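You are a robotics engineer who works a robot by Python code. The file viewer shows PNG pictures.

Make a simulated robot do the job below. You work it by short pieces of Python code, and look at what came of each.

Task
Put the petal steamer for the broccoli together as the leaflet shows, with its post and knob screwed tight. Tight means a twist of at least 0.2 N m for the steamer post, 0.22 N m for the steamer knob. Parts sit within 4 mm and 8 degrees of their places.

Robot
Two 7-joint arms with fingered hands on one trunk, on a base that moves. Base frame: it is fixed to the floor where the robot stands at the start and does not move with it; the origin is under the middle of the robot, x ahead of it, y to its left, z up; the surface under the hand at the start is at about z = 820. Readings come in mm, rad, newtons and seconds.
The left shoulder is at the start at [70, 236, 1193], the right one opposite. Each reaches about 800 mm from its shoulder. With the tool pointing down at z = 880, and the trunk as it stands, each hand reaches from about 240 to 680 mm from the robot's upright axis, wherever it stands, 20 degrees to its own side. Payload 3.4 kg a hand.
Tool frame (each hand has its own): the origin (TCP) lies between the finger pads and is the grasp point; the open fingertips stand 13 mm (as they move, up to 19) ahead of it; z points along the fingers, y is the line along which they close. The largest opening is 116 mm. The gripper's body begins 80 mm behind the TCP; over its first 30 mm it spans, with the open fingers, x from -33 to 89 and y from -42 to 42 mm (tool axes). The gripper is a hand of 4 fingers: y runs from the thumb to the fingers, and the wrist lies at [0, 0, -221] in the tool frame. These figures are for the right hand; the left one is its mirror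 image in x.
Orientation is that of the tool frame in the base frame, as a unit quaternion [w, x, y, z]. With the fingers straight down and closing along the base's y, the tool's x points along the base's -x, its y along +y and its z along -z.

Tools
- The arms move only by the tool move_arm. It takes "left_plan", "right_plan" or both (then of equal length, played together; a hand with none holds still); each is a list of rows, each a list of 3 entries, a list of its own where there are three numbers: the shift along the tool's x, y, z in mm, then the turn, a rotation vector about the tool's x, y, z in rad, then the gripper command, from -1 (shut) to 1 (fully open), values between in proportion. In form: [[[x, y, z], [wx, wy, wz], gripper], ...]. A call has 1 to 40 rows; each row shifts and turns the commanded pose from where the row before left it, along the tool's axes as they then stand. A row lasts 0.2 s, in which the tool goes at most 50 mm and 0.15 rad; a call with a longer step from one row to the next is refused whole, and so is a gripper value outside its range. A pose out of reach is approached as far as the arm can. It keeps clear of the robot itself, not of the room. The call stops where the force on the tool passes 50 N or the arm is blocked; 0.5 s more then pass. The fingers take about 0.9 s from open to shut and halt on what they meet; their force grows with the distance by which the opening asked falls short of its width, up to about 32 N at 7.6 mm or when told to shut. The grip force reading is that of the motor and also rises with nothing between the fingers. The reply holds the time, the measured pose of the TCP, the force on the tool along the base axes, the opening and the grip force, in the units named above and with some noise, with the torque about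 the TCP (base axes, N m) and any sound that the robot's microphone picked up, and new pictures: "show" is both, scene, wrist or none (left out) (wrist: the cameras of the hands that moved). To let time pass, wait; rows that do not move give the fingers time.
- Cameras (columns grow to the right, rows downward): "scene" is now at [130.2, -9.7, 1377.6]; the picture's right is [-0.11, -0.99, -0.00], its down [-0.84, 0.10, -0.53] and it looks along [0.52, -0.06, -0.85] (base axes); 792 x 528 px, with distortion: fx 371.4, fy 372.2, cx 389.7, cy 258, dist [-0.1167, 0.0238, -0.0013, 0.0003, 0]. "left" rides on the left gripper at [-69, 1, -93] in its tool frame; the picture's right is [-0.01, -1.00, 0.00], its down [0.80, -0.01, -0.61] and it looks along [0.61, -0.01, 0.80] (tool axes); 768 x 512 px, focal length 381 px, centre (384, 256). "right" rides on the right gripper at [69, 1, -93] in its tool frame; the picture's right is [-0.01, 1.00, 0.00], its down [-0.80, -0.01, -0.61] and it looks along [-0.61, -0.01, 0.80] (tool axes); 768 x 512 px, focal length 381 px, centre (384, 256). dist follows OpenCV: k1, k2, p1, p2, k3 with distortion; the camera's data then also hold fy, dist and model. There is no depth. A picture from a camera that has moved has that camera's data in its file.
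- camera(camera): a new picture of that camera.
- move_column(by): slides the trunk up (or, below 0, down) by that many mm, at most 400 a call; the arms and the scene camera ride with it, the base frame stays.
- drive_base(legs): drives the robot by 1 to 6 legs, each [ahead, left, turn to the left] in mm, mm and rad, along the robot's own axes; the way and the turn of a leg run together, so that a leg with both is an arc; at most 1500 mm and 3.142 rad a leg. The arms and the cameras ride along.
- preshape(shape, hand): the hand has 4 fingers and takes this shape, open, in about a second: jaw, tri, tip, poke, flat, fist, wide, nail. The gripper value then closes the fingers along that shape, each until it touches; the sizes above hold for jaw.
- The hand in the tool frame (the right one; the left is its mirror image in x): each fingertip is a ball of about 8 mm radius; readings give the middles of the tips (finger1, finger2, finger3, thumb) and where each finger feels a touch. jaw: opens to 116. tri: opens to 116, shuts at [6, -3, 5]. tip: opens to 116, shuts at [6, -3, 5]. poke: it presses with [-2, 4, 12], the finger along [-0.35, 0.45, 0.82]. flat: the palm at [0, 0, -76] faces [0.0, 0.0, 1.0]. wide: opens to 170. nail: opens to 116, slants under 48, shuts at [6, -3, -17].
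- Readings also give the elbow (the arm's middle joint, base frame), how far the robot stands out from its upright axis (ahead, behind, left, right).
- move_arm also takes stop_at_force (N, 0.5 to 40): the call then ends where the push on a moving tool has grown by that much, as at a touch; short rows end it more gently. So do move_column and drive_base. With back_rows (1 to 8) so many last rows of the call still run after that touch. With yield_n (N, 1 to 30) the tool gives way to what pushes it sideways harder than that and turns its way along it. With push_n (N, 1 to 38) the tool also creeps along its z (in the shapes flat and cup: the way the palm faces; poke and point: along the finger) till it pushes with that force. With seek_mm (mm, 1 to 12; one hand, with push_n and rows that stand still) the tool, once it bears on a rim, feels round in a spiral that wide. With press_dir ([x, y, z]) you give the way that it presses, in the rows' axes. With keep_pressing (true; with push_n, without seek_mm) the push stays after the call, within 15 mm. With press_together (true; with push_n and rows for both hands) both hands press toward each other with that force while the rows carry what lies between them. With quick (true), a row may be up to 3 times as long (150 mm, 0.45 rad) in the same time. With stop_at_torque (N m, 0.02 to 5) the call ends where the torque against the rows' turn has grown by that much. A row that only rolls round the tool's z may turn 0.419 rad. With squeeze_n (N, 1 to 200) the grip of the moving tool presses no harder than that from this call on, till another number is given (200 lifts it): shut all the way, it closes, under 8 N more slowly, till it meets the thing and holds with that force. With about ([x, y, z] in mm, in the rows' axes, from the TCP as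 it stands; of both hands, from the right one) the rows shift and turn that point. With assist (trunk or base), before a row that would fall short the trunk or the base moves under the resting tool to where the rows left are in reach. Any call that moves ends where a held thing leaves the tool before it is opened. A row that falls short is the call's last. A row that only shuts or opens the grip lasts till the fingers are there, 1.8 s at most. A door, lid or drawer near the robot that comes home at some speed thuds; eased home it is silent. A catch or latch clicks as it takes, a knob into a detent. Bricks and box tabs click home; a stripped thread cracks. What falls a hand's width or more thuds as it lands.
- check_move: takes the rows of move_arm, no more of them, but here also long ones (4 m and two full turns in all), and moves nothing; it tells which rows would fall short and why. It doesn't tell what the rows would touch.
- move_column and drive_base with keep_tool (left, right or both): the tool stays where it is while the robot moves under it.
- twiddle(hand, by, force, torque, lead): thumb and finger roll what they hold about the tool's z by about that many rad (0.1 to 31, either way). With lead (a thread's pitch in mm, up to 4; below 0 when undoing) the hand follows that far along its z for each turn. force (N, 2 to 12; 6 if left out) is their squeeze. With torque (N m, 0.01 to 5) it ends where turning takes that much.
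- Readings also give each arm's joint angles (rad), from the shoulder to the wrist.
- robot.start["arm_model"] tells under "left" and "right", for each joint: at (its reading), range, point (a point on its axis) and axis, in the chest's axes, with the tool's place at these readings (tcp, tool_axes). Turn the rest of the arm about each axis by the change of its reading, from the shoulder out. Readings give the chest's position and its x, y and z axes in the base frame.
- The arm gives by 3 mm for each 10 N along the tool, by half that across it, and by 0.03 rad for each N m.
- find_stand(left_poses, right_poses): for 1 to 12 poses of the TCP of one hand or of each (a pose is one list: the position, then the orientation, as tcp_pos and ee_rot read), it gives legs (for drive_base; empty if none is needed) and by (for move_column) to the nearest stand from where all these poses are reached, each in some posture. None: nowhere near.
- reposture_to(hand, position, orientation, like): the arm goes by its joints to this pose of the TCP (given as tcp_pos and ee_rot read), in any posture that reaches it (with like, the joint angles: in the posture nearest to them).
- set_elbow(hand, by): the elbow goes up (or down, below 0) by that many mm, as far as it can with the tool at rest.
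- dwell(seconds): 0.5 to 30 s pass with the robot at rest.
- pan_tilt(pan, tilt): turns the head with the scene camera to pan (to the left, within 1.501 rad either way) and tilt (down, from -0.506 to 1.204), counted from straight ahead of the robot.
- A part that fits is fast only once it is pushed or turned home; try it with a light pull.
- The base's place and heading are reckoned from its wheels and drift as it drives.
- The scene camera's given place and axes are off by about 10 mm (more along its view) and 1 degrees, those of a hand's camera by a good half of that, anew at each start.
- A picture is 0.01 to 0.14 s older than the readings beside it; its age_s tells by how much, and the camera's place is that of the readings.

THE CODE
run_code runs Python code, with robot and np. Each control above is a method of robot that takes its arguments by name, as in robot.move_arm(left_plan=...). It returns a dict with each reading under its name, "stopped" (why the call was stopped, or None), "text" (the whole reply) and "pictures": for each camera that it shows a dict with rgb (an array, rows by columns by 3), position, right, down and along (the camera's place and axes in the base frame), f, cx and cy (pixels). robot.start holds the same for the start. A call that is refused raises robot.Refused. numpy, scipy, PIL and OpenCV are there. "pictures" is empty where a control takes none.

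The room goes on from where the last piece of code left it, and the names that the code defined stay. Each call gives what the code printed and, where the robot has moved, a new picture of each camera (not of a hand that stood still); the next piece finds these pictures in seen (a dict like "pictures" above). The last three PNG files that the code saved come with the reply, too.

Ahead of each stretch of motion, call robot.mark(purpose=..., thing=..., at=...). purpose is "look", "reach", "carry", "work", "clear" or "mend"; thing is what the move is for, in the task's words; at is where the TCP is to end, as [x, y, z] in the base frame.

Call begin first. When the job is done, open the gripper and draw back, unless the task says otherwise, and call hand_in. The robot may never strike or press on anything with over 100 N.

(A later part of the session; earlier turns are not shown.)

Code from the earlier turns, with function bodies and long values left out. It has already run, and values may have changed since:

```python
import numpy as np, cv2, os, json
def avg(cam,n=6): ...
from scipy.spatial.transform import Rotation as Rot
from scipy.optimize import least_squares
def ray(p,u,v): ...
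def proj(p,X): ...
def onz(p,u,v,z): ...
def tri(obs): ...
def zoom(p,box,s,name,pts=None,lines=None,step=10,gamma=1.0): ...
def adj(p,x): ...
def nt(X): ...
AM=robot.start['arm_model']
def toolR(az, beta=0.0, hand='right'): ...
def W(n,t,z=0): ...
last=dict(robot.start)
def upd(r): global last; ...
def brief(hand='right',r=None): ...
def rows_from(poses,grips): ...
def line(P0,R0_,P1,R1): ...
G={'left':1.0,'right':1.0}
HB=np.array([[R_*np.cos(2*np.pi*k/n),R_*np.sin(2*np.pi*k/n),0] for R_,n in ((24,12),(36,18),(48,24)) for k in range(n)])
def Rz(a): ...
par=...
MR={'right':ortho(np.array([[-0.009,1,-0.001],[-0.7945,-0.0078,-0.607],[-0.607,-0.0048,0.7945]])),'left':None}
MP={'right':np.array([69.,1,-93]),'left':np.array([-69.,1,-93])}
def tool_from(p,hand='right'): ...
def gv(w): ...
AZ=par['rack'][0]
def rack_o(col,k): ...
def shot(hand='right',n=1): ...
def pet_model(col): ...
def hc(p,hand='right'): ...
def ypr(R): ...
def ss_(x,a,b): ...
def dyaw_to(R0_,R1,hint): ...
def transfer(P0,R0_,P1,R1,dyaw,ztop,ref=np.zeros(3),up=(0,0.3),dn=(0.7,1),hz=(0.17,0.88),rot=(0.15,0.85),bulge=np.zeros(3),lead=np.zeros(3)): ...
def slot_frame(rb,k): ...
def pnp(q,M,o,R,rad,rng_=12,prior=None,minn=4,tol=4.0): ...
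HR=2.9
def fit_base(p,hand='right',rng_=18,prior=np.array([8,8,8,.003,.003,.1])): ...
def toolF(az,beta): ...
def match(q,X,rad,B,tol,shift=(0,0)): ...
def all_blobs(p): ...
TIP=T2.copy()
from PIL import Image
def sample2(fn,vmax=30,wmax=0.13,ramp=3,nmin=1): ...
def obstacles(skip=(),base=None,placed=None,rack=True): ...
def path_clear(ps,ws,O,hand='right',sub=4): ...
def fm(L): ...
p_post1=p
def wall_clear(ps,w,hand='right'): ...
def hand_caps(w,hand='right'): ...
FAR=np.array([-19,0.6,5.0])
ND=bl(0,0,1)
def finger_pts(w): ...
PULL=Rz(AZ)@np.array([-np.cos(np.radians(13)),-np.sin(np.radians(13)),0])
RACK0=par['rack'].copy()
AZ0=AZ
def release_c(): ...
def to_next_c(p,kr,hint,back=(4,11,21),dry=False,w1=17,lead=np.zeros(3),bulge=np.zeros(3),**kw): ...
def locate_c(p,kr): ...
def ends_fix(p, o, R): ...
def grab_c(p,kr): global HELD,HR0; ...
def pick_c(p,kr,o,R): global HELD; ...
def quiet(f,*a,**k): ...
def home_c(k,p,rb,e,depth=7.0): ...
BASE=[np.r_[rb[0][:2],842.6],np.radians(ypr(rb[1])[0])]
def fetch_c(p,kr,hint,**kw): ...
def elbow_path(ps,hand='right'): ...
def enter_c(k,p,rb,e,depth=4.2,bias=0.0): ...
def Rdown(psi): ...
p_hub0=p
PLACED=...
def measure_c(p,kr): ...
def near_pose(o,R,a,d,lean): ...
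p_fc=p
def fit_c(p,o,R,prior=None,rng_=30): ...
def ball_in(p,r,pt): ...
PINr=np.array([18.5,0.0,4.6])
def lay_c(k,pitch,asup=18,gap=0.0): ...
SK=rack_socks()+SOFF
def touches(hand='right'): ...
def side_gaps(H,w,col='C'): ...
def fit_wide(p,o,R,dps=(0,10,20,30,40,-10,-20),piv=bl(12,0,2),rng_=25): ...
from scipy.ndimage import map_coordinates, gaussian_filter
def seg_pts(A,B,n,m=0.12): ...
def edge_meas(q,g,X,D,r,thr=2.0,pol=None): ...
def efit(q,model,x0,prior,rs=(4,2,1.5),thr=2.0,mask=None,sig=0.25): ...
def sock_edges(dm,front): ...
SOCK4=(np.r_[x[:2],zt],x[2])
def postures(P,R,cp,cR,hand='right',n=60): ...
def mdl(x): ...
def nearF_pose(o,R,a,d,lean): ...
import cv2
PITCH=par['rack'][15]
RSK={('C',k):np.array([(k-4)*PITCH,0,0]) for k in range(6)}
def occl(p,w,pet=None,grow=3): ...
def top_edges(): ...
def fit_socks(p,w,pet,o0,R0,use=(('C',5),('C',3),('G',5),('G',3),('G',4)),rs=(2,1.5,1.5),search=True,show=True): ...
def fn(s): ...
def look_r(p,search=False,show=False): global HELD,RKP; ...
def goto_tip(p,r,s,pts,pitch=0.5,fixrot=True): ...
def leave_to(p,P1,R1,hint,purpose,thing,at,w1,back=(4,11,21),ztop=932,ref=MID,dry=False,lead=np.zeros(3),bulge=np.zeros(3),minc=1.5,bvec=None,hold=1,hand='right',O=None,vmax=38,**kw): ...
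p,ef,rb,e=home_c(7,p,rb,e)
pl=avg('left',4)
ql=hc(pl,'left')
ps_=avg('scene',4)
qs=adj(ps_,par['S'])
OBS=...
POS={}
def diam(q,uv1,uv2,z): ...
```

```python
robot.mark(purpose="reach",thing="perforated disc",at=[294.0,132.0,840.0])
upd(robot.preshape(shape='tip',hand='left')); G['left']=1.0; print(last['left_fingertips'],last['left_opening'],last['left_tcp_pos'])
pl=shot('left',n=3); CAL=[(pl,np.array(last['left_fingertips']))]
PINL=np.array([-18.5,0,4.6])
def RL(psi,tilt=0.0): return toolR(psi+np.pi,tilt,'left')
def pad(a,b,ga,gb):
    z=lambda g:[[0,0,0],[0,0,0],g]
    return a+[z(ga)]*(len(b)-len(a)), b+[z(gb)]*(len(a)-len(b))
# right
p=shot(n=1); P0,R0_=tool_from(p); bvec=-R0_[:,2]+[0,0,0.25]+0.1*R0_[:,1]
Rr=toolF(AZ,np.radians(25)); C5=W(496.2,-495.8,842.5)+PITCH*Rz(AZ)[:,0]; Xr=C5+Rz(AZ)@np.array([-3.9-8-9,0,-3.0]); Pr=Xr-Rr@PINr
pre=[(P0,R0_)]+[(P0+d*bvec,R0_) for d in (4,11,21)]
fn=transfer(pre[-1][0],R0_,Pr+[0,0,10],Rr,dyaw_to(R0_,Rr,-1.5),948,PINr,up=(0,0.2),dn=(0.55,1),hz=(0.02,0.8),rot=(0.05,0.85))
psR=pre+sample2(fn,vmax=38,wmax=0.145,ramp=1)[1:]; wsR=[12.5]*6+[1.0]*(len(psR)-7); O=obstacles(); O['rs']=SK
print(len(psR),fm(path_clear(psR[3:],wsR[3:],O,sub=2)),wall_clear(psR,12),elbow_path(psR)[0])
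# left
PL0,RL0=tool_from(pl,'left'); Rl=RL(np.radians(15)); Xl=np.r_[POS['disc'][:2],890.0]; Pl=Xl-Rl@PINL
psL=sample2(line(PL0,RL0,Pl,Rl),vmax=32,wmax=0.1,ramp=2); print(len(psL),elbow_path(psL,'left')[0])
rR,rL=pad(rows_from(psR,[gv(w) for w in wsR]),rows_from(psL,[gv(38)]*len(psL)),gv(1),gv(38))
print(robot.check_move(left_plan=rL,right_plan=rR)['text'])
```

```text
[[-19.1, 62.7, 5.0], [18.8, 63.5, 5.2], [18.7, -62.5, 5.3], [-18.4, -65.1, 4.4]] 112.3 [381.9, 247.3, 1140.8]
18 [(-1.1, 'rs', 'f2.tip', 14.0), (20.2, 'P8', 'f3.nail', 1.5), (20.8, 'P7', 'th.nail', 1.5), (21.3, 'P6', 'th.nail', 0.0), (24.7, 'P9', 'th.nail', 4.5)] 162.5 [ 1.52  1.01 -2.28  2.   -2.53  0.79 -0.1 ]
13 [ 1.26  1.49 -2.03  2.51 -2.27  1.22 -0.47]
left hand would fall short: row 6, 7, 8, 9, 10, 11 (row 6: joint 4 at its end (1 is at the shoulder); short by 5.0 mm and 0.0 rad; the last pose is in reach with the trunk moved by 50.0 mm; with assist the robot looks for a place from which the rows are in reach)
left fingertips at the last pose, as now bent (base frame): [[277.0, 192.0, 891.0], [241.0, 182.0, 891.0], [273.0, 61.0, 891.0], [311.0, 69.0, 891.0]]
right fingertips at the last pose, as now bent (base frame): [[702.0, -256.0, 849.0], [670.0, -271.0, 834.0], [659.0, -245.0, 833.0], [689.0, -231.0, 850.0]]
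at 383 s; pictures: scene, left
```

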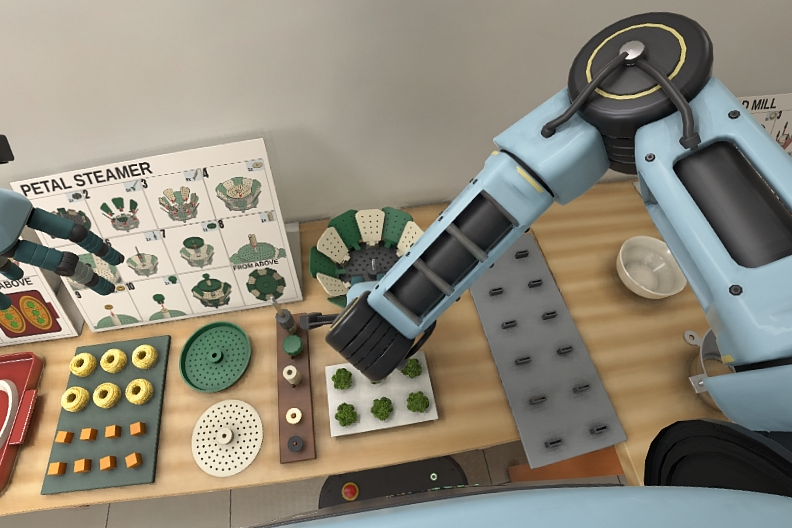

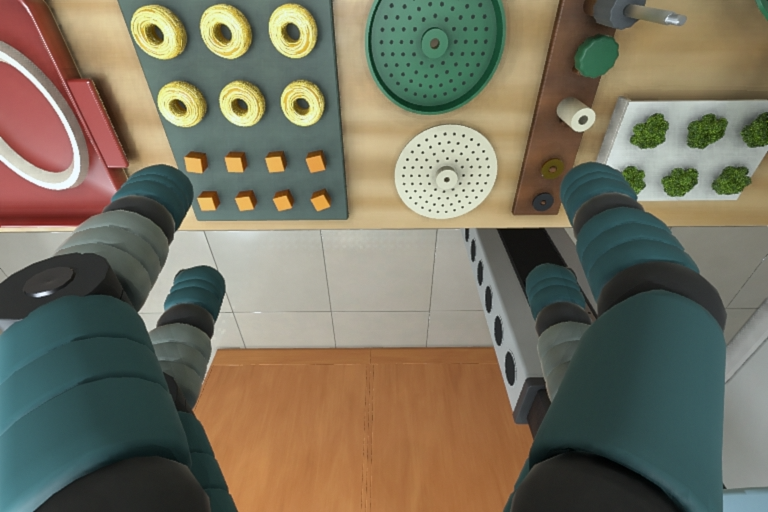

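```python
Xr=C5+Rz(AZ)@np.array([-3.9-8-9,0,-3.0]); Pr=Xr-Rr@FAR
fn=transfer(pre[-1][0],R0_,Pr+[0,0,8],Rr,dyaw_to(R0_,Rr,-1.5),948,FAR,up=(0,0.2),dn=(0.55,1),hz=(0.02,0.8),rot=(0.05,0.85))
psR=pre+sample2(fn,vmax=38,wmax=0.145,ramp=1)[1:]; wsR=[12.5]*6+[2.0]*(len(psR)-7)
pcR=fm(path_clear(psR[3:],wsR[3:],O,sub=2)); print(len(psR),pcR,wall_clear(psR,12),elbow_path(psR)[0])
Xl=np.r_[POS['disc'][:2],868.0]; Pl=Xl-Rl@PINL; f0=line(PL0,RL0,Pl,Rl)
def fnL(s):
    P,R=f0(s); h=ss_(s,0.35,1.0); X=PL0+(Pl-PL0)*h; X[2]=PL0[2]+(Pl[2]-PL0[2])*np.sin(s*np.pi/2); return X,R
psL=sample2(fnL,vmax=26,wmax=0.1,ramp=2); print(len(psL),elbow_path(psL,'left')[0],[nt(P).round().tolist() for P,R in psL])
rR,rL=pad(rows_from(psR,[gv(w) for w in wsR]),rows_from(psL,[gv(38)]*len(psL)),gv(2),gv(38))
t=robot.check_move(left_plan=rL,right_plan=rR)['text']; print(t)
if 'fall short' not in t and pcR[0][0]>2:
    robot.mark(purpose="reach",thing="perforated disc",at=(Pl-[0,0,28]).round(1).tolist()); G['left']=gv(38); G['right']=gv(2)
    upd(robot.move_arm(left_plan=rL,right_plan=rR)); brief('left'); brief(); shot('left'); pl=shot('left',n=3); p=shot(n=2); CAL.append((pl,np.array(last['left_fingertips'])))
```

```text
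18 [(8.1, 'rs', 'f2.nail', 14.0), (20.6, 'P7', 'th.nail', 0.5), (20.7, 'P8', 'f3.nail', 1.0), (21.3, 'P6', 'th.nail', 0.0), (26.6, 'P9', 'f3.nail', 4.0)] 128.6 [ 1.55  0.96 -2.23  1.91 -2.38  0.77 -0.21]
17 [ 1.19  1.44 -2.04  2.51 -2.34  1.17 -0.44] [[450.0, 78.0, 1140.0], [450.0, 78.0, 1131.0], [450.0, 78.0, 1114.0], [450.0, 78.0, 1089.0], [450.0, 78.0, 1063.0], [450.0, 78.0, 1038.0], [450.0, 78.0, 1012.0], [448.0, 77.0, 987.0], [439.0, 73.0, 964.0], [424.0, 66.0, 944.0], [407.0, 58.0, 928.0], [388.0, 49.0, 914.0], [368.0, 39.0, 901.0], [347.0, 30.0, 890.0], [326.0, 20.0, 881.0], [311.0, 13.0, 875.0], [304.0, 9.0, 873.0]]
left hand would fall short: row 15, 16 (row 15: joint 4 at its end (1 is at the shoulder); short by 7.0 mm and 0.0 rad; the last pose is in reach with the trunk moved by 50.0 mm; with assist the robot looks for a place from which the rows are in reach)
left fingertips at the last pose, as now bent (base frame): [[277.0, 192.0, 869.0], [241.0, 182.0, 869.0], [273.0, 61.0, 869.0], [310.0, 69.0, 869.0]]
right fingertips at the last pose, as now bent (base frame): [[732.0, -242.0, 864.0], [701.0, -256.0, 848.0], [689.0, -231.0, 848.0], [719.0, -217.0, 864.0]]
at 383 s; pictures: scene
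```

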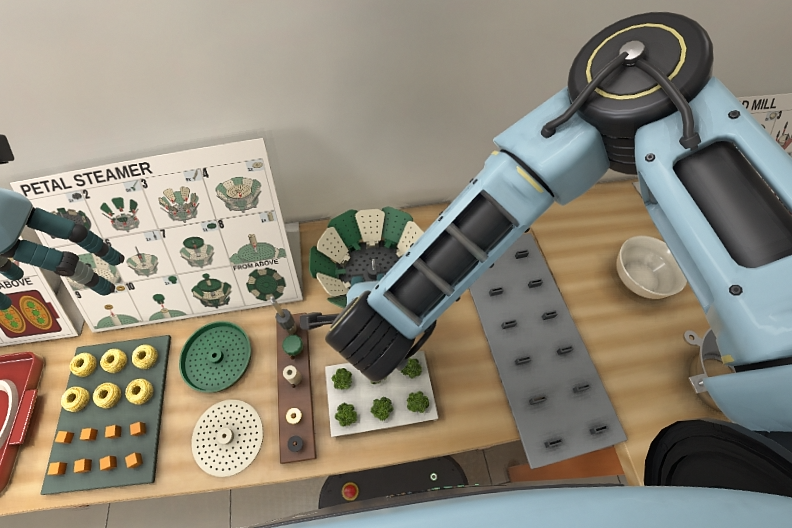

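```python
Ocl=obstacles(); print(fm(path_clear([(P0,R0_),(P0+[0,0,20],R0_),(P0+[0,0,60],R0_)],12.5,Ocl,sub=8)))
robot.mark(purpose="clear",thing="cream petal",at=(P0+[0,0,60]).round(1).tolist())
upd(robot.move_column(by=60)); brief(); brief('left'); shot(); p=shot(n=3); p_top=p; pl=shot('left',n=2)
rb=fit_base(p); print(rb[0],ypr(rb[1]),rb[2:])
```

```text
[(-1.6, 'P7', 'f3.tip', 0.0), (-0.5, 'P6', 'th.nail', 0.0), (2.8, 'P8', 'f3.nail', 0.0), (46.9, 'P5', 'f1.nail', 0.0), (51.9, 'P9', 'f2.tip', 0.0)]
t 384.4 stop None P [534.8, -58.8, 985.3] F [0.7, -0.1, -0.4] T [0.0, 0.03, 0.02] open 11.1 gf 0.1
   q [1.728, 0.103, -2.224, 2.103, -2.304, 1.314, -0.834] chest [167.7, -187.8, 1324.1] []
t 384.4 stop None P [383.0, 247.9, 1199.7] F [-0.4, -0.1, -0.2] T [0.01, -0.03, 0.02] open 115.7 gf 0.1
   q [1.775, 1.431, -1.449, 2.164, -1.361, 1.824, -0.81] chest [167.7, -187.8, 1324.1] []
[628.48 -32.72 842.48] [-12.55   0.31   0.25] (44, np.float64(0.0798455414437336))
at 384 s; pictures: scene, right, left
```

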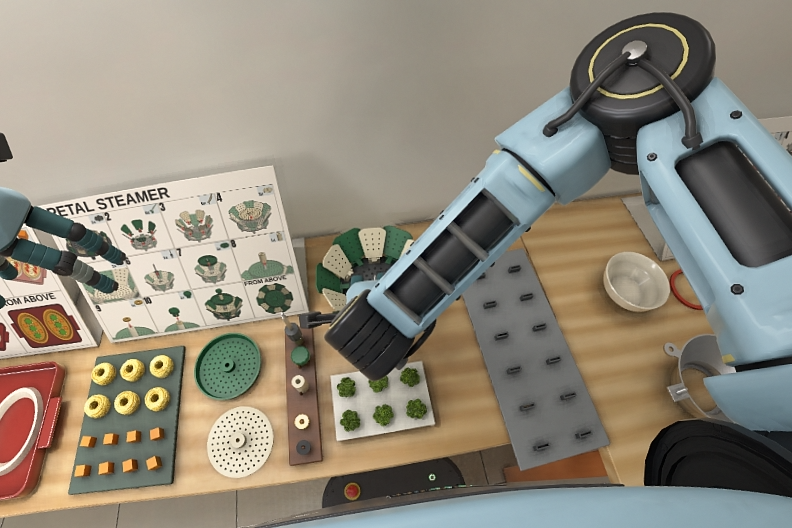

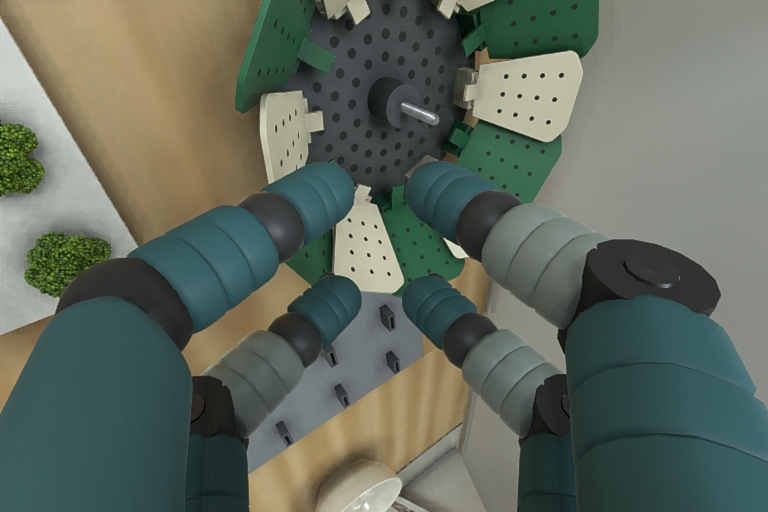

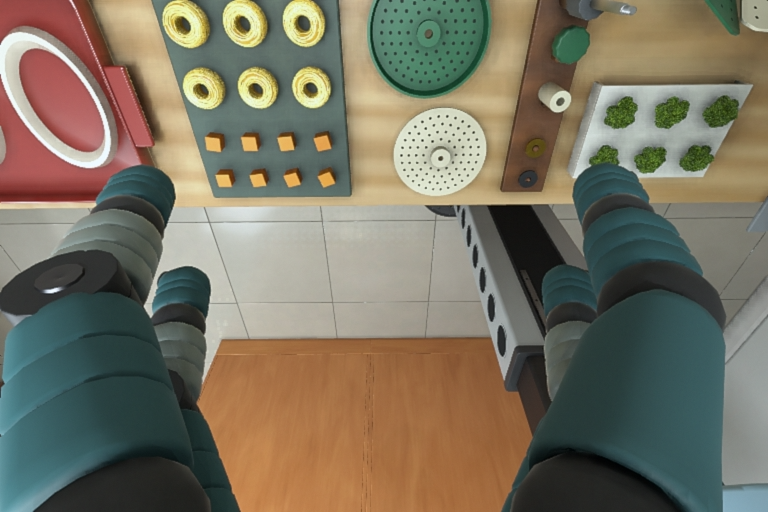

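```python
BASE[0]=np.array([rb[0][0],rb[0][1],842.6]); BASE[1]=np.radians(ypr(rb[1])[0])
def seats(p,rb,hand='right',ks=range(12)):
    q=hc(p,hand); out={}
    for k in ks:
        col='G' if k%2==0 else 'C'; so,sR=slot_frame(rb,k); o=so+sR@(np.array([0,0,-15.6])-TIP)
        if (q['position']-o)@(sR@ND)>-8: continue
        r=pnp(q,pet_model(col),o,sR,1.3,rng_=5,prior=np.array([1.5,1.5,3,.03,.03,.03]),minn=6,tol=3.0)
        if r is None: continue
        e=sR.T@(r[0]+r[1]@TIP-so); toe=sR.T@(r[0]+r[1]@np.array([-18,0,-13.5])-so); out[k]=r
        print(k,col,'tip',e.round(1),'toe z',round(toe[2]+15.6,1),'ypr',ypr(sR.T@r[1]).round(1),r[2],round(r[3],2))
    return out
_=seats(p,rb)
```

```text
0 G tip [ -0.1   0.4 -15.8] toe z 18.9 ypr [ 0.4 -0.4  0.2] 11 0.07
1 C tip [ -0.3   0.2 -15.7] toe z 19.0 ypr [-0.1 -0.2 -0.1] 12 0.04
2 G tip [ -0.2  -0.1 -15.8] toe z 18.9 ypr [-0.  -0.2 -0.1] 8 0.03
6 G tip [ -0.6  -0.4 -16.2] toe z 18.5 ypr [-0.1 -0.1 -0.5] 6 0.08
7 C tip [ -0.3  -0.2 -15.6] toe z 19.1 ypr [-0.  -0.1  0.1] 6 0.07
9 C tip [ -0.3   0.1 -15.5] toe z 19.2 ypr [-0.1 -0.2  1.8] 9 0.04
10 G tip [ -0.1  -0.1 -15.9] toe z 18.8 ypr [ 0.  -0.2  0.2] 6 0.03
at 384 s; pictures: none, as the robot has not moved
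```

```python
P0,R0_=tool_from(p); PL0,RL0=tool_from(pl,'left')
fn=transfer(P0,R0_,Pr+[0,0,8],Rr,dyaw_to(R0_,Rr,-1.5),(P0+R0_@FAR)[2]-8,FAR,up=(0,0.5),dn=(0.35,1),hz=(0.0,0.8),rot=(0.0,0.85))
psR=sample2(fn,vmax=34,wmax=0.135,ramp=2); O=obstacles(); O['rs']=SK
pcR=fm(path_clear(psR,6,O,sub=2)); print(len(psR),pcR,wall_clear(psR,12),elbow_path(psR)[0])
Xl=np.r_[POS['disc'][:2],872.0]; Pl=Xl-Rl@PINL; f0=line(PL0,RL0,Pl,Rl)
def fnL(s):
    P,R=f0(s); h=ss_(s,0.3,1.0); X=PL0+(Pl-PL0)*h; X[2]=PL0[2]+(Pl[2]-PL0[2])*np.sin(s*np.pi/2); return X,R
psL=sample2(fnL,vmax=30,wmax=0.1,ramp=2); print(len(psL),elbow_path(psL,'left')[0])
rR,rL=pad(rows_from(psR,[gv(2)]*len(psR)),rows_from(psL,[gv(38)]*len(psL)),gv(2),gv(38))
t=robot.check_move(left_plan=rL,right_plan=rR)['text']; print(t)
if 'fall short' not in t and pcR[0][0]>2:
    robot.mark(purpose="reach",thing="perforated disc",at=(Pl-[0,0,32]).round(1).tolist()); G['left']=gv(38); G['right']=gv(2)
    upd(robot.move_arm(left_plan=rL,right_plan=rR)); brief('left'); brief(); shot('left'); pl=shot('left',n=3); p=shot(n=2); CAL.append((pl,np.array(last['left_fingertips'])))
```

```text
16 [(8.1, 'rs', 'f2.nail', 15.0), (49.7, 'P9', 'f3.nail', 4.5), (50.1, 'P8', 'f3.nail', 3.5), (53.0, 'P7', 'th.tip', 1.0), (53.1, 'P10', 'th.nail', 7.5)] 129.2 [ 1.38  0.88 -2.21  1.75 -2.51  0.69 -0.12]
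17 [ 1.06  1.3  -2.05  2.36 -2.46  1.07 -0.36]
every row is in reach
left fingertips at the last pose, as now bent (base frame): [[277.0, 194.0, 873.0], [240.0, 184.0, 873.0], [275.0, 57.0, 873.0], [311.0, 67.0, 873.0]]
right fingertips at the last pose, as now bent (base frame): [[732.0, -240.0, 864.0], [700.0, -254.0, 849.0], [689.0, -229.0, 848.0], [719.0, -214.0, 864.0]]
t 388.1 stop None P [275.6, 126.0, 880.2] F [0.2, -0.2, 0.9] T [0.03, 0.0, 0.05] open 36.8 gf 0.1
   q [0.981, 1.321, -1.976, 2.375, -2.466, 1.086, -0.372] chest [167.6, -190.5, 1325.0] []
t 388.1 stop None P [705.5, -234.5, 860.2] F [-0.4, 0.2, -0.1] T [0.05, 0.0, -0.02] open 0.0 gf 4.9
   q [1.325, 0.888, -2.135, 1.758, -2.519, 0.723, -0.15] chest [167.6, -190.5, 1325.0] []
at 388 s; pictures: scene, right, left
```

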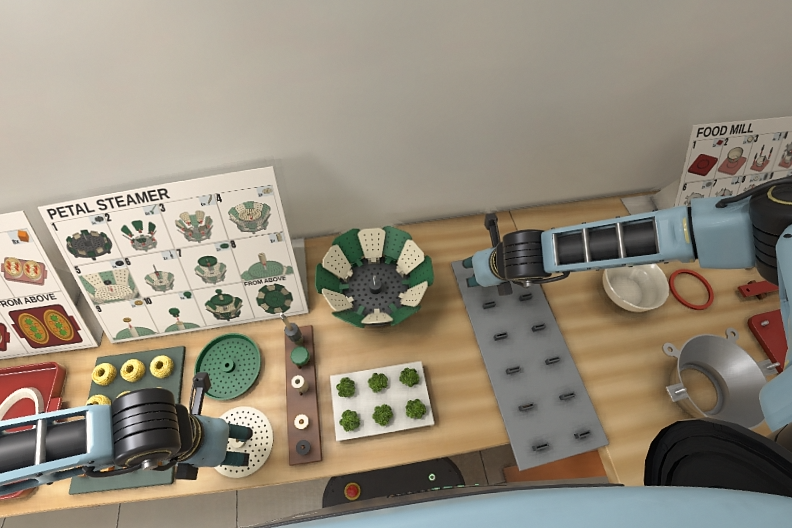

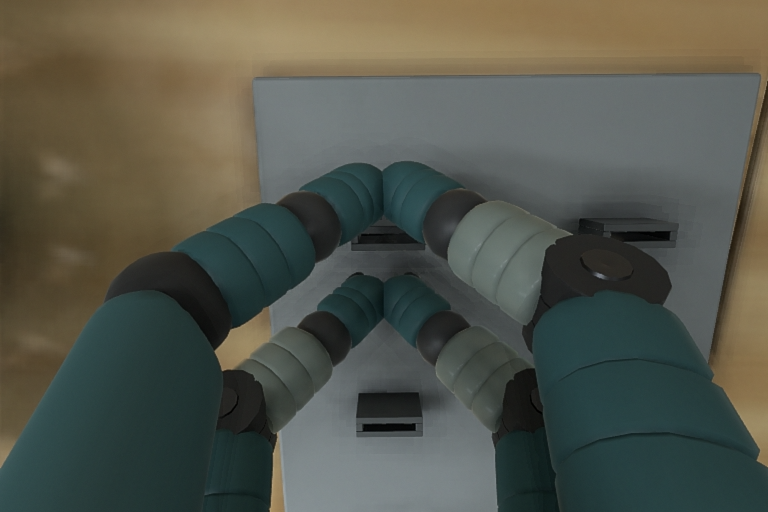

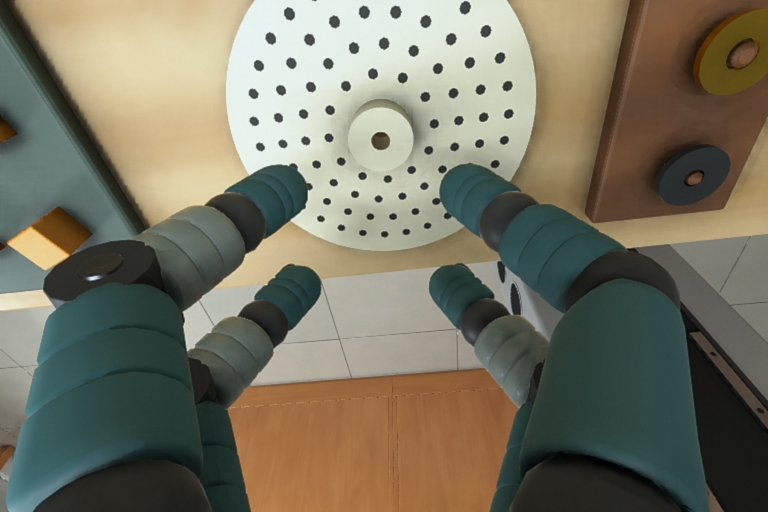

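```python
def ball_sil(cam,c,axis,r,n=24,lim=0.15):
    v=c-cam; D=np.linalg.norm(v); v/=D; e1=np.cross(v,axis); e1/=np.linalg.norm(e1); e2=np.cross(v,e1); th=np.linspace(0,2*np.pi,n,endpoint=False)
    cc=c-v*r*r/D; rr=r*np.sqrt(1-r*r/D/D); N=np.cos(th)[:,None]*e1+np.sin(th)[:,None]*e2; T=-np.sin(th)[:,None]*e1+np.cos(th)[:,None]*e2
    return cc+rr*N,T,N
def tip_fit(items,hand,x0,rot_prior=0.004,rad=8.0,rs=(8,4,2,2),show=None,fit_r=False):
    x=np.r_[x0,rad,np.zeros(4*len(items))]; xs=x.copy(); pri=np.r_[[6,6,10],[rot_prior]*3,0.5 if fit_r else 1e-3,[0.5]*(4*len(items))]
    gs=[gaussian_filter(p['rgb'].astype(float),(0.6,0.6,0)) for p,_ in items]; sg=1 if hand=='right' else -1
    def pts(x,i):
        p,ft=items[i]; P,Rt=tool_from(p,hand); q=adj(p,x[:6]); Xs=[];Ds=[]
        for j,(sx,sy) in enumerate(((1,1),(-1,1),(-1,-1),(1,-1))):
            y=abs(ft[j][1]); t,d,_,_=finger_pts(2*(y-8)); c=np.array([sg*sx*18.8,sy*y+x[7+4*i+j],4.8]); ax=np.array([0,sy*(d[0]-t[0]),d[1]-t[1]])/20
            X,T,N=ball_sil(adj(p,xs[:6])['position'] if False else q['position'],P+Rt@c,Rt@ax,x[6],n=40)
            if (i,j) not in sel: sel[(i,j)]=((N@(Rt@ax))<0.1)&((N@Rt[:,2])<(0.9 if sx==1 else 0.45))
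            Xs.append(X[sel[(i,j)]]); Ds.append(T[sel[(i,j)]])
        return q,np.concatenate(Xs),np.concatenate(Ds)
    sel={}
    for r_ in rs:
        ms=[]
        for i in range(len(items)):
            q,X,D=pts(x,i); uv,nn=edge_meas(q,gs[i],X,D,r_,6.0); ms.append((uv,nn,np.isfinite(uv[:,0])))
        def f(x):
            out=[]
            for i,(uv,nn,ok) in enumerate(ms):
                q,X,D=pts(x,i); out.append(((proj(q,X[ok])-uv[ok])*nn[ok]).sum(1)/0.4)
            return np.r_[np.concatenate(out),(x-xs)/pri]
        s=least_squares(f,x,loss='soft_l1',x_scale=pri); x=s.x
    if show is not None:
        q,X,D=pts(x,show); zoom(items[show][0],(130,140,660,350),2.6,'a.png',pts=proj(q,X),step=50)
    return x,np.std(s.fun[:-len(x)])*0.4
xr,e_=tip_fit([(p_hub0,np.array([[18.8,21.9,4.5],[-18.8,22.6,4.8],[-19.5,-21.9,4.7],[17.4,-22.9,4.4]])),(p_fc,np.array([[19.3,36.3,4.3],[-19.3,36.5,4.4],[-18.8,-36,5],[18.4,-36.8,3.4]]))],'right',par['R'],rot_prior=1e-4,fit_r=True); print('right',xr.round(3),e_)
xl,e_=tip_fit(CAL,'left',par['L'],rot_prior=0.004,rad=xr[6],show=1); print('left',xl.round(4),e_)
print(HB.shape,np.unique(np.linalg.norm(HB[:,:2],axis=1).round(1),return_counts=True),HR)
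```

```text
right [ 0.08 -3.7   9.75 -0.    0.    0.    8.27  1.53  0.69 -1.03 -0.28  1.53  0.34 -1.58 -1.24] 0.6006258919681754
left [-0.04  1.8  -5.42 -0.   -0.    0.    8.26 -0.13  2.12 -0.19 -0.79 -1.89  0.86  0.69 -0.13] 1.0411727116010427
(54, 3) (array([24., 36., 48.]), array([12, 18, 24])) 2.9
at 388 s; pictures: a.png
```

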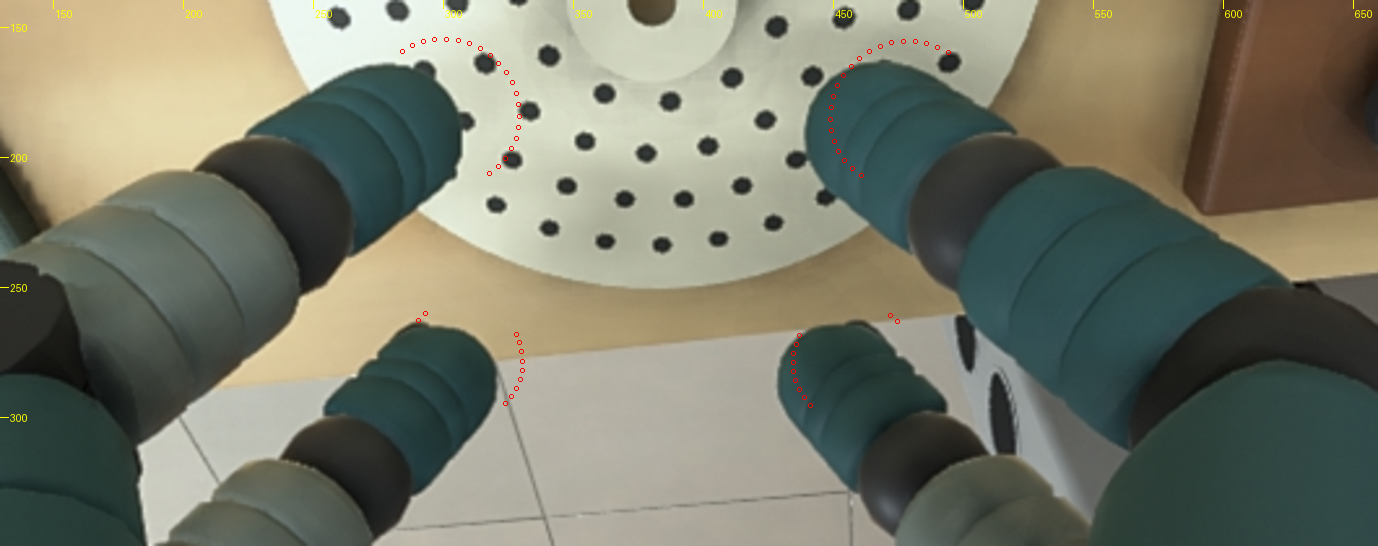

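```python
pl1,ft=CAL[1]; P,Rt=tool_from(pl1,'left'); print(ft)
yv=np.abs(ft[:,1]).mean(); Xt=np.array([[-18.8,yv,4.8],[-18.8,-yv,4.8],[18.8,yv,4.8],[18.8,-yv,4.8]]); uvm=np.array([(279.5,191.5),(467.5,190.5),(299.5,286),(450,286)])
s=least_squares(lambda x:np.r_[((proj(adj(pl1,x),P+Xt@Rt.T)-uvm)/1.0).ravel(),x[3:]/0.01],np.zeros(6),x_scale=[1,1,1,.01,.01,.01]); print(s.x,s.fun[:8])
xl,e_=tip_fit(CAL,'left',s.x,rot_prior=0.01,rad=8.2,rs=(7,4,2,2),show=1); print('left',xl.round(4).tolist(),e_)
print(par['R'].tolist())
```

```text
[[-19.8  27.2   4.2]
 [ 19.1  27.1   5. ]
 [ 19.4 -26.6   5.4]
 [-19.4 -26.9   6. ]]
[ 3.5  -1.66 -2.88 -0.01  0.    0.01] [ 1.16 -0.85 -1.4   0.3  -1.31  0.37  1.6   0.3 ]
left [3.3141, -3.9695, -3.5187, -0.0284, 0.0001, 0.0138, 8.2001, -1.051, -1.3305, 0.4046, 1.8578, 0.4389, 0.5811, -0.3244, -0.4078] 0.7127833808279411
[0.7087334474646515, -4.19082928610243, 11.175667287415079, -0.0007788322973337262, 0.00221560955777832, 0.004399144575058454]
at 388 s; pictures: a.png
```

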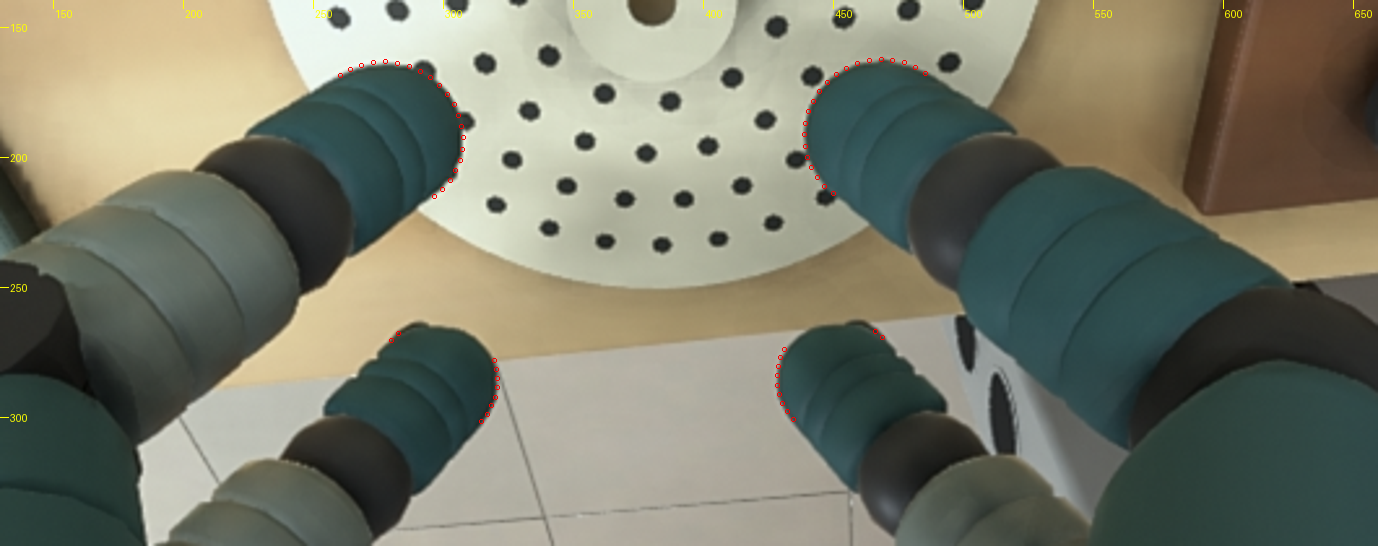

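```python
q=adj(pl1,s.x); B=all_blobs(q); zc=826.0; X=np.array([onz(q,u,v,zc) for u,v,_ in B]); c=POS['disc'][:2]
m=(np.linalg.norm(X[:,:2]-c,axis=1)<56)&(np.linalg.norm(X[:,:2]-c,axis=1)>17)&(B[:,2]>2); X=X[m]; Bd=B[m]
for it in range(5):
    rr=np.linalg.norm(X[:,:2]-c,axis=1); o_=rr>rr.max()-(7 if it<2 else 4)
    c=least_squares(lambda x:np.linalg.norm(X[o_,:2]-x[:2],axis=1)-x[2],[*c,48]).x[:2]
rr=np.linalg.norm(X[:,:2]-c,axis=1); an=np.degrees(np.arctan2(X[:,1]-c[1],X[:,0]-c[0])); print(c,np.sort(rr).round(1))
edges=[15,26,35,44,55]
for lo,hi in zip(edges[:-1],edges[1:]):
    k=(rr>lo)&(rr<hi); a_=np.sort(an[k]); print(rr[k].mean().round(2),k.sum(),np.median(np.diff(a_)).round(2),a_.round(1))
```

```text
[294.13 128.16] [20.5 20.5 20.5 20.6 20.6 20.6 20.6 20.7 20.7 20.8 20.8 20.8 29.9 29.9 29.9 29.9 29.9 29.9 30.  30.  30.  30.  30.  30.  30.  30.1 30.1 30.1 30.1
 30.1 39.3 39.3 39.3 39.3 39.3 39.3 39.3 39.3 39.3 39.3 39.3 39.4 39.4 39.4 39.4 39.4 39.4 39.4 39.4 48.6 48.6 48.6 48.6 48.6 48.6 48.7 48.7 48.7
 48.7 48.7 48.7 48.7 48.7 48.7 48.7 48.7 48.7 48.7]
20.64 12 30.02 [-157.  -126.9  -96.7  -66.5  -36.6   -6.7   23.1   52.8   82.7  112.7  142.8  172.8]
30.0 18 20.01 [-167.1 -147.  -126.9 -106.8  -86.8  -66.7  -46.7  -26.7   -6.7   13.2   33.    52.9   72.8   92.8  112.8  132.8  152.9  172.9]
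39.35 19 14.99 [-172.  -157.  -142.   -81.8  -66.8  -51.7  -36.7  -21.8   -6.8    8.1   23.1   38.    52.9   67.8   82.9   97.9  112.8  157.9  172.9]
48.66 19 12.02 [-175.  -163.  -151.  -139.   -90.9  -78.8  -66.8  -54.8  -42.7  -30.8  -18.8   52.9   64.9   76.9   88.9  100.9  112.9  160.9  173. ]
at 388 s; pictures: none, as the robot has not moved
```

```python
def rings(r0,dr,counts=(12,18,24,30)):
    return np.concatenate([np.c_[(r0+dr*i)*np.cos(np.arange(n)*2*np.pi/n),(r0+dr*i)*np.sin(np.arange(n)*2*np.pi/n),np.zeros(n)] for i,n in enumerate(counts)])
DM0=rings(20.64,9.34); od=np.r_[c,826.0]; Rd=Rz(np.radians(-6.75)); items=[]
for pp,_ in CAL:
    qq=adj(pp,s.x); r_=pnp(qq,DM0,od,Rd,1.6,rng_=6,prior=np.array([9,9,9,.03,.03,.03]),tol=2.0); print(r_[0],ypr(r_[1]),r_[2:])
    i,uv=match(qq,r_[0]+DM0@r_[1].T,1.6,all_blobs(qq),0.8); items.append((pp,i,uv))
# fingertip edge points from the last fit
tips=[]
for (pp,ft),ii in zip(CAL,range(2)):
    P,Rt=tool_from(pp,'left'); qq=adj(pp,xl[:6]); g_=gaussian_filter(pp['rgb'].astype(float),(0.6,0.6,0))
    for j,(sx,sy) in enumerate(((1,1),(-1,1),(-1,-1),(1,-1))):
        y=abs(ft[j][1]); t,d,_,_=finger_pts(2*(y-8)); cc=np.array([-sx*18.8,sy*y+xl[7+4*ii+j],4.8]); ax=Rt@np.array([0,sy*(d[0]-t[0]),d[1]-t[1]])/20
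        X,T,N=ball_sil(qq['position'],P+Rt@cc,ax,8.2,n=40); k=((N@ax)<0.1)&((N@Rt[:,2])<(0.9 if sx==1 else 0.45)); uv,nn=edge_meas(qq,g_,X[k],T[k],2,6.0); ok=np.isfinite(uv[:,0])
        tips.append((pp,np.array([-sx*18.8,sy*y,4.8]),uv[ok]))
def res(x):
    cam=x[:6]; o=x[6:9]; R=Rz(x[9]); M=rings(x[10],x[11]); out=[]
    for n,(pp,i,uv) in enumerate(items):
        e=x[12+6*n:18+6*n]; X=o+M[i]@R.T; c0=np.array(pp['position']); X=c0+(X-c0)@Rot.from_rotvec(e[3:]).as_matrix().T+e[:3]
        out+=[((proj(adj(pp,cam),X)-uv)/0.15).ravel(),e[:3]/0.9,e[3:]/0.002]
    for n,(pp,cc,uv) in enumerate(tips):
        P,Rt=tool_from(pp,'left'); qq=adj(pp,cam); C_=P+Rt@(cc+x[25+3*n:28+3*n]); v=C_-qq['position']
        D=np.array([ray(qq,*u)[1] for u in uv]); D/=np.linalg.norm(D,axis=1)[:,None]
        out+=[(np.linalg.norm(np.cross(D,v),axis=1)-x[24])/0.15,x[25+3*n:28+3*n]/[0.3,0.6,0.3]]
    return np.concatenate(out+[[(x[24]-8.1)/0.1],cam[3:]/0.012])
x0=np.r_[s.x,od,np.radians(-6.75),20.64,9.34,np.zeros(12),8.1,np.zeros(24)]
sol=least_squares(res,x0,loss='soft_l1',x_scale='jac'); x=sol.x; print('cam',x[:6].round(4).tolist(),'disc',x[6:12],'pose err',x[12:24].round(3),'r',x[24],'tips',x[25:].reshape(-1,3).round(1).tolist(),np.std(sol.fun))
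```

```text
[297.61 130.32 831.1 ] [-7.01  0.1  -0.16] (57, np.float64(0.06300548247524272))
[294.21 128.21 825.89] [-6.94  0.29 -0.19] (68, np.float64(0.040933486797896136))
cam [4.3009, -1.0415, -4.9934, -0.0049, -0.0058, 0.0135] disc [295.1  128.61 824.24  -0.13  21.08   9.54] pose err [ 0.31  0.38 -0.3   0.   -0.   -0.   -0.31 -0.38  0.31 -0.    0.    0.  ] r 8.415641858649945 tips [[-0.0, -0.0, 0.1], [-0.1, -0.8, -0.0], [-0.8, 0.2, 0.1], [0.1, 0.6, 0.0], [0.2, 0.8, 0.1], [0.0, 0.8, -0.1], [0.1, -0.8, -0.2], [0.2, -1.2, 0.0]] 0.7510257646002084
at 388 s; pictures: none, as the robot has not moved
```

```python
par['L']=x[:6].copy(); DM=rings(21.05,9.52); pl=CAL[1][0]; q=hc(pl,'left')
rd=pnp(q,DM,x[6:9],Rz(x[9]),1.6,rng_=6,tol=2.0); print(rd[0],ypr(rd[1]),rd[2:])
def circ(c,R,r,n=48,a0=0,a1=360):
    th=np.radians(np.linspace(a0,a1,n,endpoint=(a1-a0)<360)); return c+np.c_[r*np.cos(th),r*np.sin(th),0*th]@R.T,np.c_[-np.sin(th),np.cos(th),0*th]@R.T
def cat(*L): return np.concatenate([l[0] for l in L]),np.concatenate([l[1] for l in L])
zc=min(np.arange(826,850,0.25),key=lambda z:np.linalg.norm(proj(q,np.r_[rd[0][:2],z])[0]-[380.7,141])); print(zc)
mk=occl if False else None
def occl2(p,w,hand):
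    q=hc(p,hand); P,Rt=tool_from(p,hand); m=np.zeros(p['rgb'].shape[:2],np.uint8)
    for nm,A,B,r in hand_caps(w,hand):
        if '.' not in nm: continue
        for s in np.linspace(0,1,8):
            X=P+Rt@(A+(B-A)*s); dep=(X-q['position'])@np.array(q['along'])
            if dep>15: u=proj(q,X[None])[0]; cv2.circle(m,(int(u[0]),int(u[1])),int((r+0.6)*381/dep*1.08+3),1,-1)
    return lambda uv:(m[np.clip(uv[:,1].astype(int),0,511),np.clip(uv[:,0].astype(int),0,767)]>0)|(uv[:,0]<4)|(uv[:,0]>763)|(uv[:,1]<4)|(uv[:,1]>507)
mk=occl2(pl,38,'left'); I3=np.eye(3)
md=lambda x:cat(circ(rd[0]+[0,0,x[0]],I3,x[1]),circ(rd[0]+[0,0,x[0]],I3,x[2],24),circ(rd[0],I3,x[3],90))
xh,n_,rms,uv=efit(q,md,[zc-rd[0][2],13,3.7,60],np.array([2,2,1,2.]),rs=(4,2,1.5),mask=mk,thr=1.0); print('hub h, r, bore r, rim r',xh,n_,rms)
zoom(pl,(320,80,440,190),8,'a.png',pts=proj(q,md(xh)[0])); zoom(pl,(620,0,768,230),5,'b.png')
```

```text
[294.75 128.17 824.81] [-7.41  0.05 -0.03] (68, np.float64(0.040974249149620154))
836.0
hub h, r, bore r, rim r [10.77 12.23  3.45 59.57] 123 0.10135284204652739
at 388 s; pictures: a.png, b.png
```

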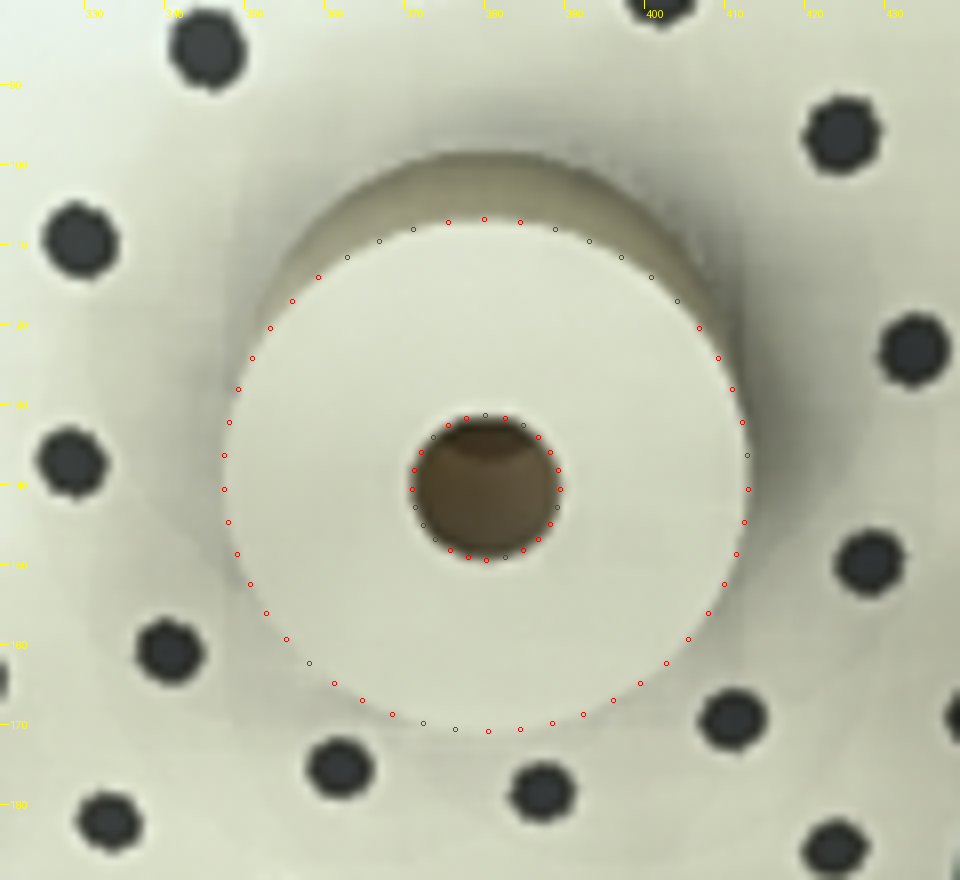

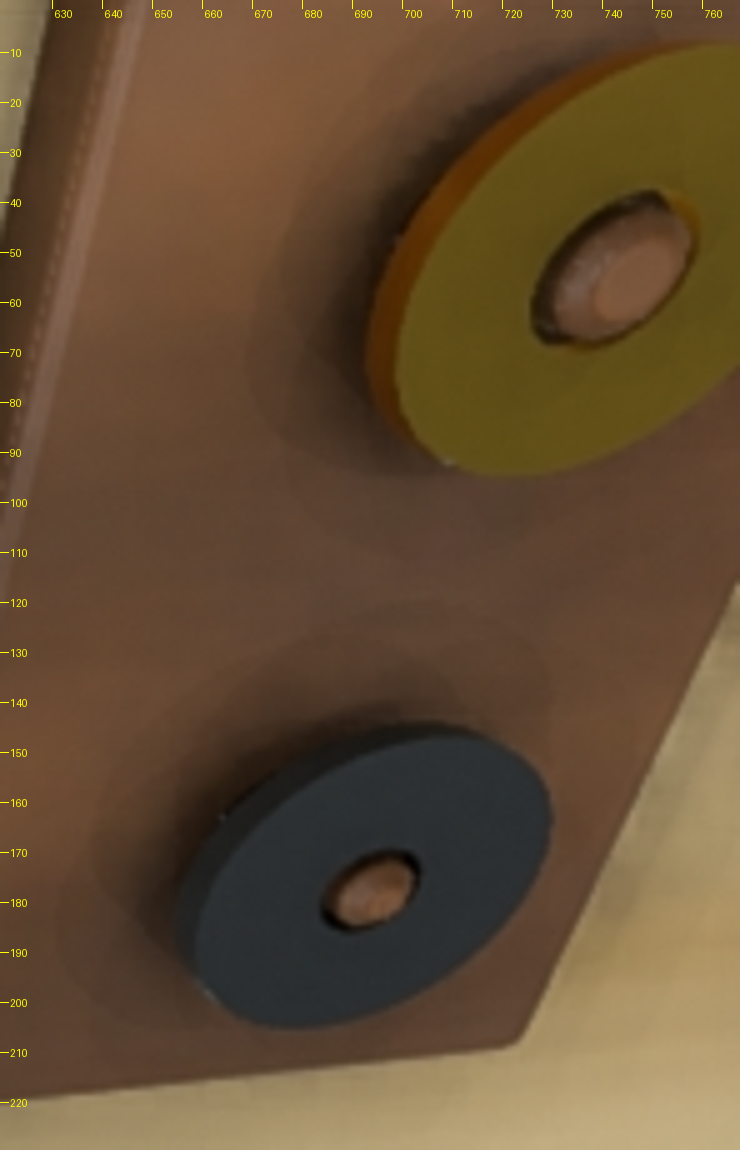

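```python
s=fit_socks(p,0,None,W(496.2,-495.8,842.5),Rz(SOCK4[1]),use=(('C',4),('G',5)),search=True,rs=(3,2,1.5),show=False); print(nt(s[0]),ypr(s[1]),s[2:])
P0,R0_=tool_from(p); C5m=s[0]+s[1]@RSK[('C',5)]; print('far-C5',s[1].T@(P0+R0_@FAR-C5m))
X1=C5m+s[1]@np.array([-3.9-8-3,0.0,-4.0]); Pa=X1-R0_@FAR; dpush=W(88,21,0); Pb=Pa+3*s[1][:,0]+dpush
psR=[(P0,R0_),((P0+Pa)/2+[0,0,-2]-2*s[1][:,0],R0_)]+sample2(line(Pa,R0_,Pb,R0_),vmax=13,ramp=2); psR[2]=(Pa,R0_)
Pc=Pb-6*s[1][:,0]; psR+=[(Pb,R0_),(Pb-4*s[1][:,0]+[0,0,2],R0_),(Pc+[0,0,14],R0_),(Pc-6*s[1][:,0]+[0,0,34],R0_)]
print(len(psR),wall_clear(psR,0),fm(path_clear(psR,0,obstacles(),sub=1)))
PL0,RL0=tool_from(pl,'left'); RLd=RL(np.radians(15),np.radians(2.0)); print((RLd@np.array([18.8,0,4.8])-RLd@np.array([-18.8,0,4.8]))[2])
PINL=np.array([-18.8,0,4.8]); Pl=rd[0]+[0,0,11.5]-RLd@PINL; Pm=Pl+[0,0,12]
fnL=lambda s_:line(PL0,RL0,Pm,RLd)(s_*1.5) if s_<2/3 else (Pm+(Pl-Pm)*(3*s_-2),RLd)
psL=sample2(fnL,vmax=8,wmax=0.05,ramp=1); G['left']=gv(33)
rR,rL=pad(rows_from(psR,[G['right']]*len(psR)),rows_from(psL,[G['left']]*len(psL)),G['right'],G['left'])
t=robot.check_move(left_plan=rL,right_plan=rR)['text']; print(t)
```

```text
[ 496.29 -495.41  842.22] [24.5  -0.36  0.2 ] (75, 0.31348263920649566)
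far-C5 [-19.84   1.91   4.28]
17 34.3 [(43.8, 'P10', 'f3.prox', 16.0), (49.2, 'P11', 'f3.prox', 16.0), (60.6, 'P0', 'th.prox', 15.0), (73.2, 'P9', 'f3.prox', 5.0), (82.9, 'sock', 'f3.prox', 8.0)]
1.312221076014036
every row is in reach
left fingertips at the last pose, as now bent (base frame): [[289.0, 155.0, 836.0], [252.0, 145.0, 837.0], [266.0, 94.0, 837.0], [303.0, 103.0, 836.0]]
right fingertips at the last pose, as now bent (base frame): [[799.0, -182.0, 890.0], [768.0, -196.0, 874.0], [763.0, -186.0, 874.0], [794.0, -172.0, 889.0]]
at 388 s; pictures: scene
```

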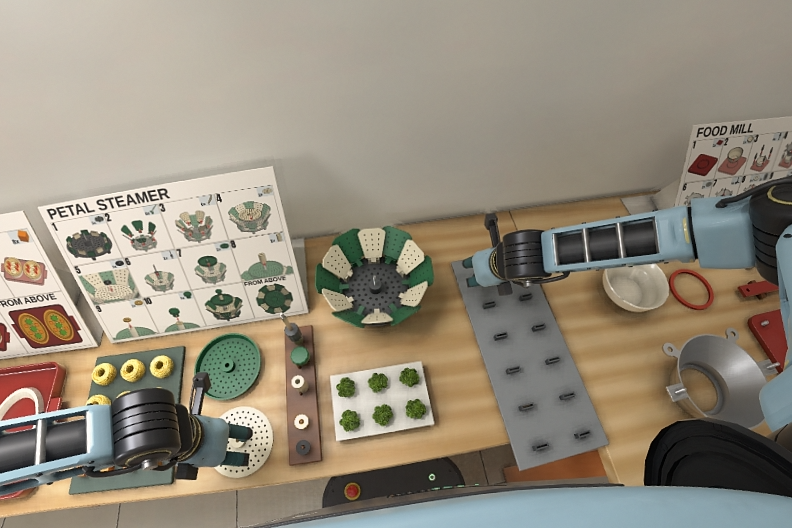

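```python
robot.mark(purpose="mend",thing="petal rack",at=Pb.round(1).tolist())
upd(robot.move_arm(left_plan=rL,right_plan=rR)); brief('left'); brief(); shot('left'); pl=shot('left',n=3); p=shot(n=2)
def fit_disc(pl,o,R,M=None,rng_=8,prior=None):
    return pnp(hc(pl,'left'),DM if M is None else M,o,R,1.6,rng_=rng_,tol=3.0,prior=prior)
rd=fit_disc(pl,rd[0],rd[1]); PL0,RL0=tool_from(pl,'left'); print(rd[0],ypr(rd[1]),rd[2:],'pinch-disc (tool axes)',RL0.T@(PL0+RL0@PINL-rd[0]),PL0+RL0@PINL-rd[0],last['left_fingertips'])
s=fit_socks(p,0,None,W(496.2+88,-495.8+21,842.5),Rz(SOCK4[1]),use=(('C',4),('G',5),('C',5),('C',3)),search=True,rs=(3,2,1.5),show=False); print(nt(s[0]),ypr(s[1]),s[2:])
```

```text
t 391.9 stop None P [276.6, 124.6, 842.0] F [0.6, 0.3, 0.7] T [0.01, 0.02, 0.0] open 32.6 gf 0.1
   q [0.981, 1.21, -2.044, 2.229, -2.464, 1.002, -0.346] chest [168.0, -189.7, 1326.2] []
t 391.9 stop None P [781.3, -184.6, 886.7] F [-0.3, 0.0, -0.5] T [-0.01, -0.01, 0.03] open 0.0 gf 4.7
   q [1.396, 0.688, -2.098, 1.457, -2.168, 0.674, -0.412] chest [168.0, -189.7, 1326.2] []
[296.61 129.4  825.64] [-7.41  0.01 -0.08] (58, np.float64(0.058031292212936104)) pinch-disc (tool axes) [ 1.41  0.08 -9.97] [-1.08 -0.17 10.01] [[-19.3, 24.0, 5.1], [18.5, 24.4, 4.9], [19.0, -25.3, 4.7], [-19.7, -24.5, 5.0]]
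[ 587.01 -477.94  842.36] [23.96  0.21  0.58] (100, 0.30845995928563313)
at 392 s; pictures: scene, right, left
```

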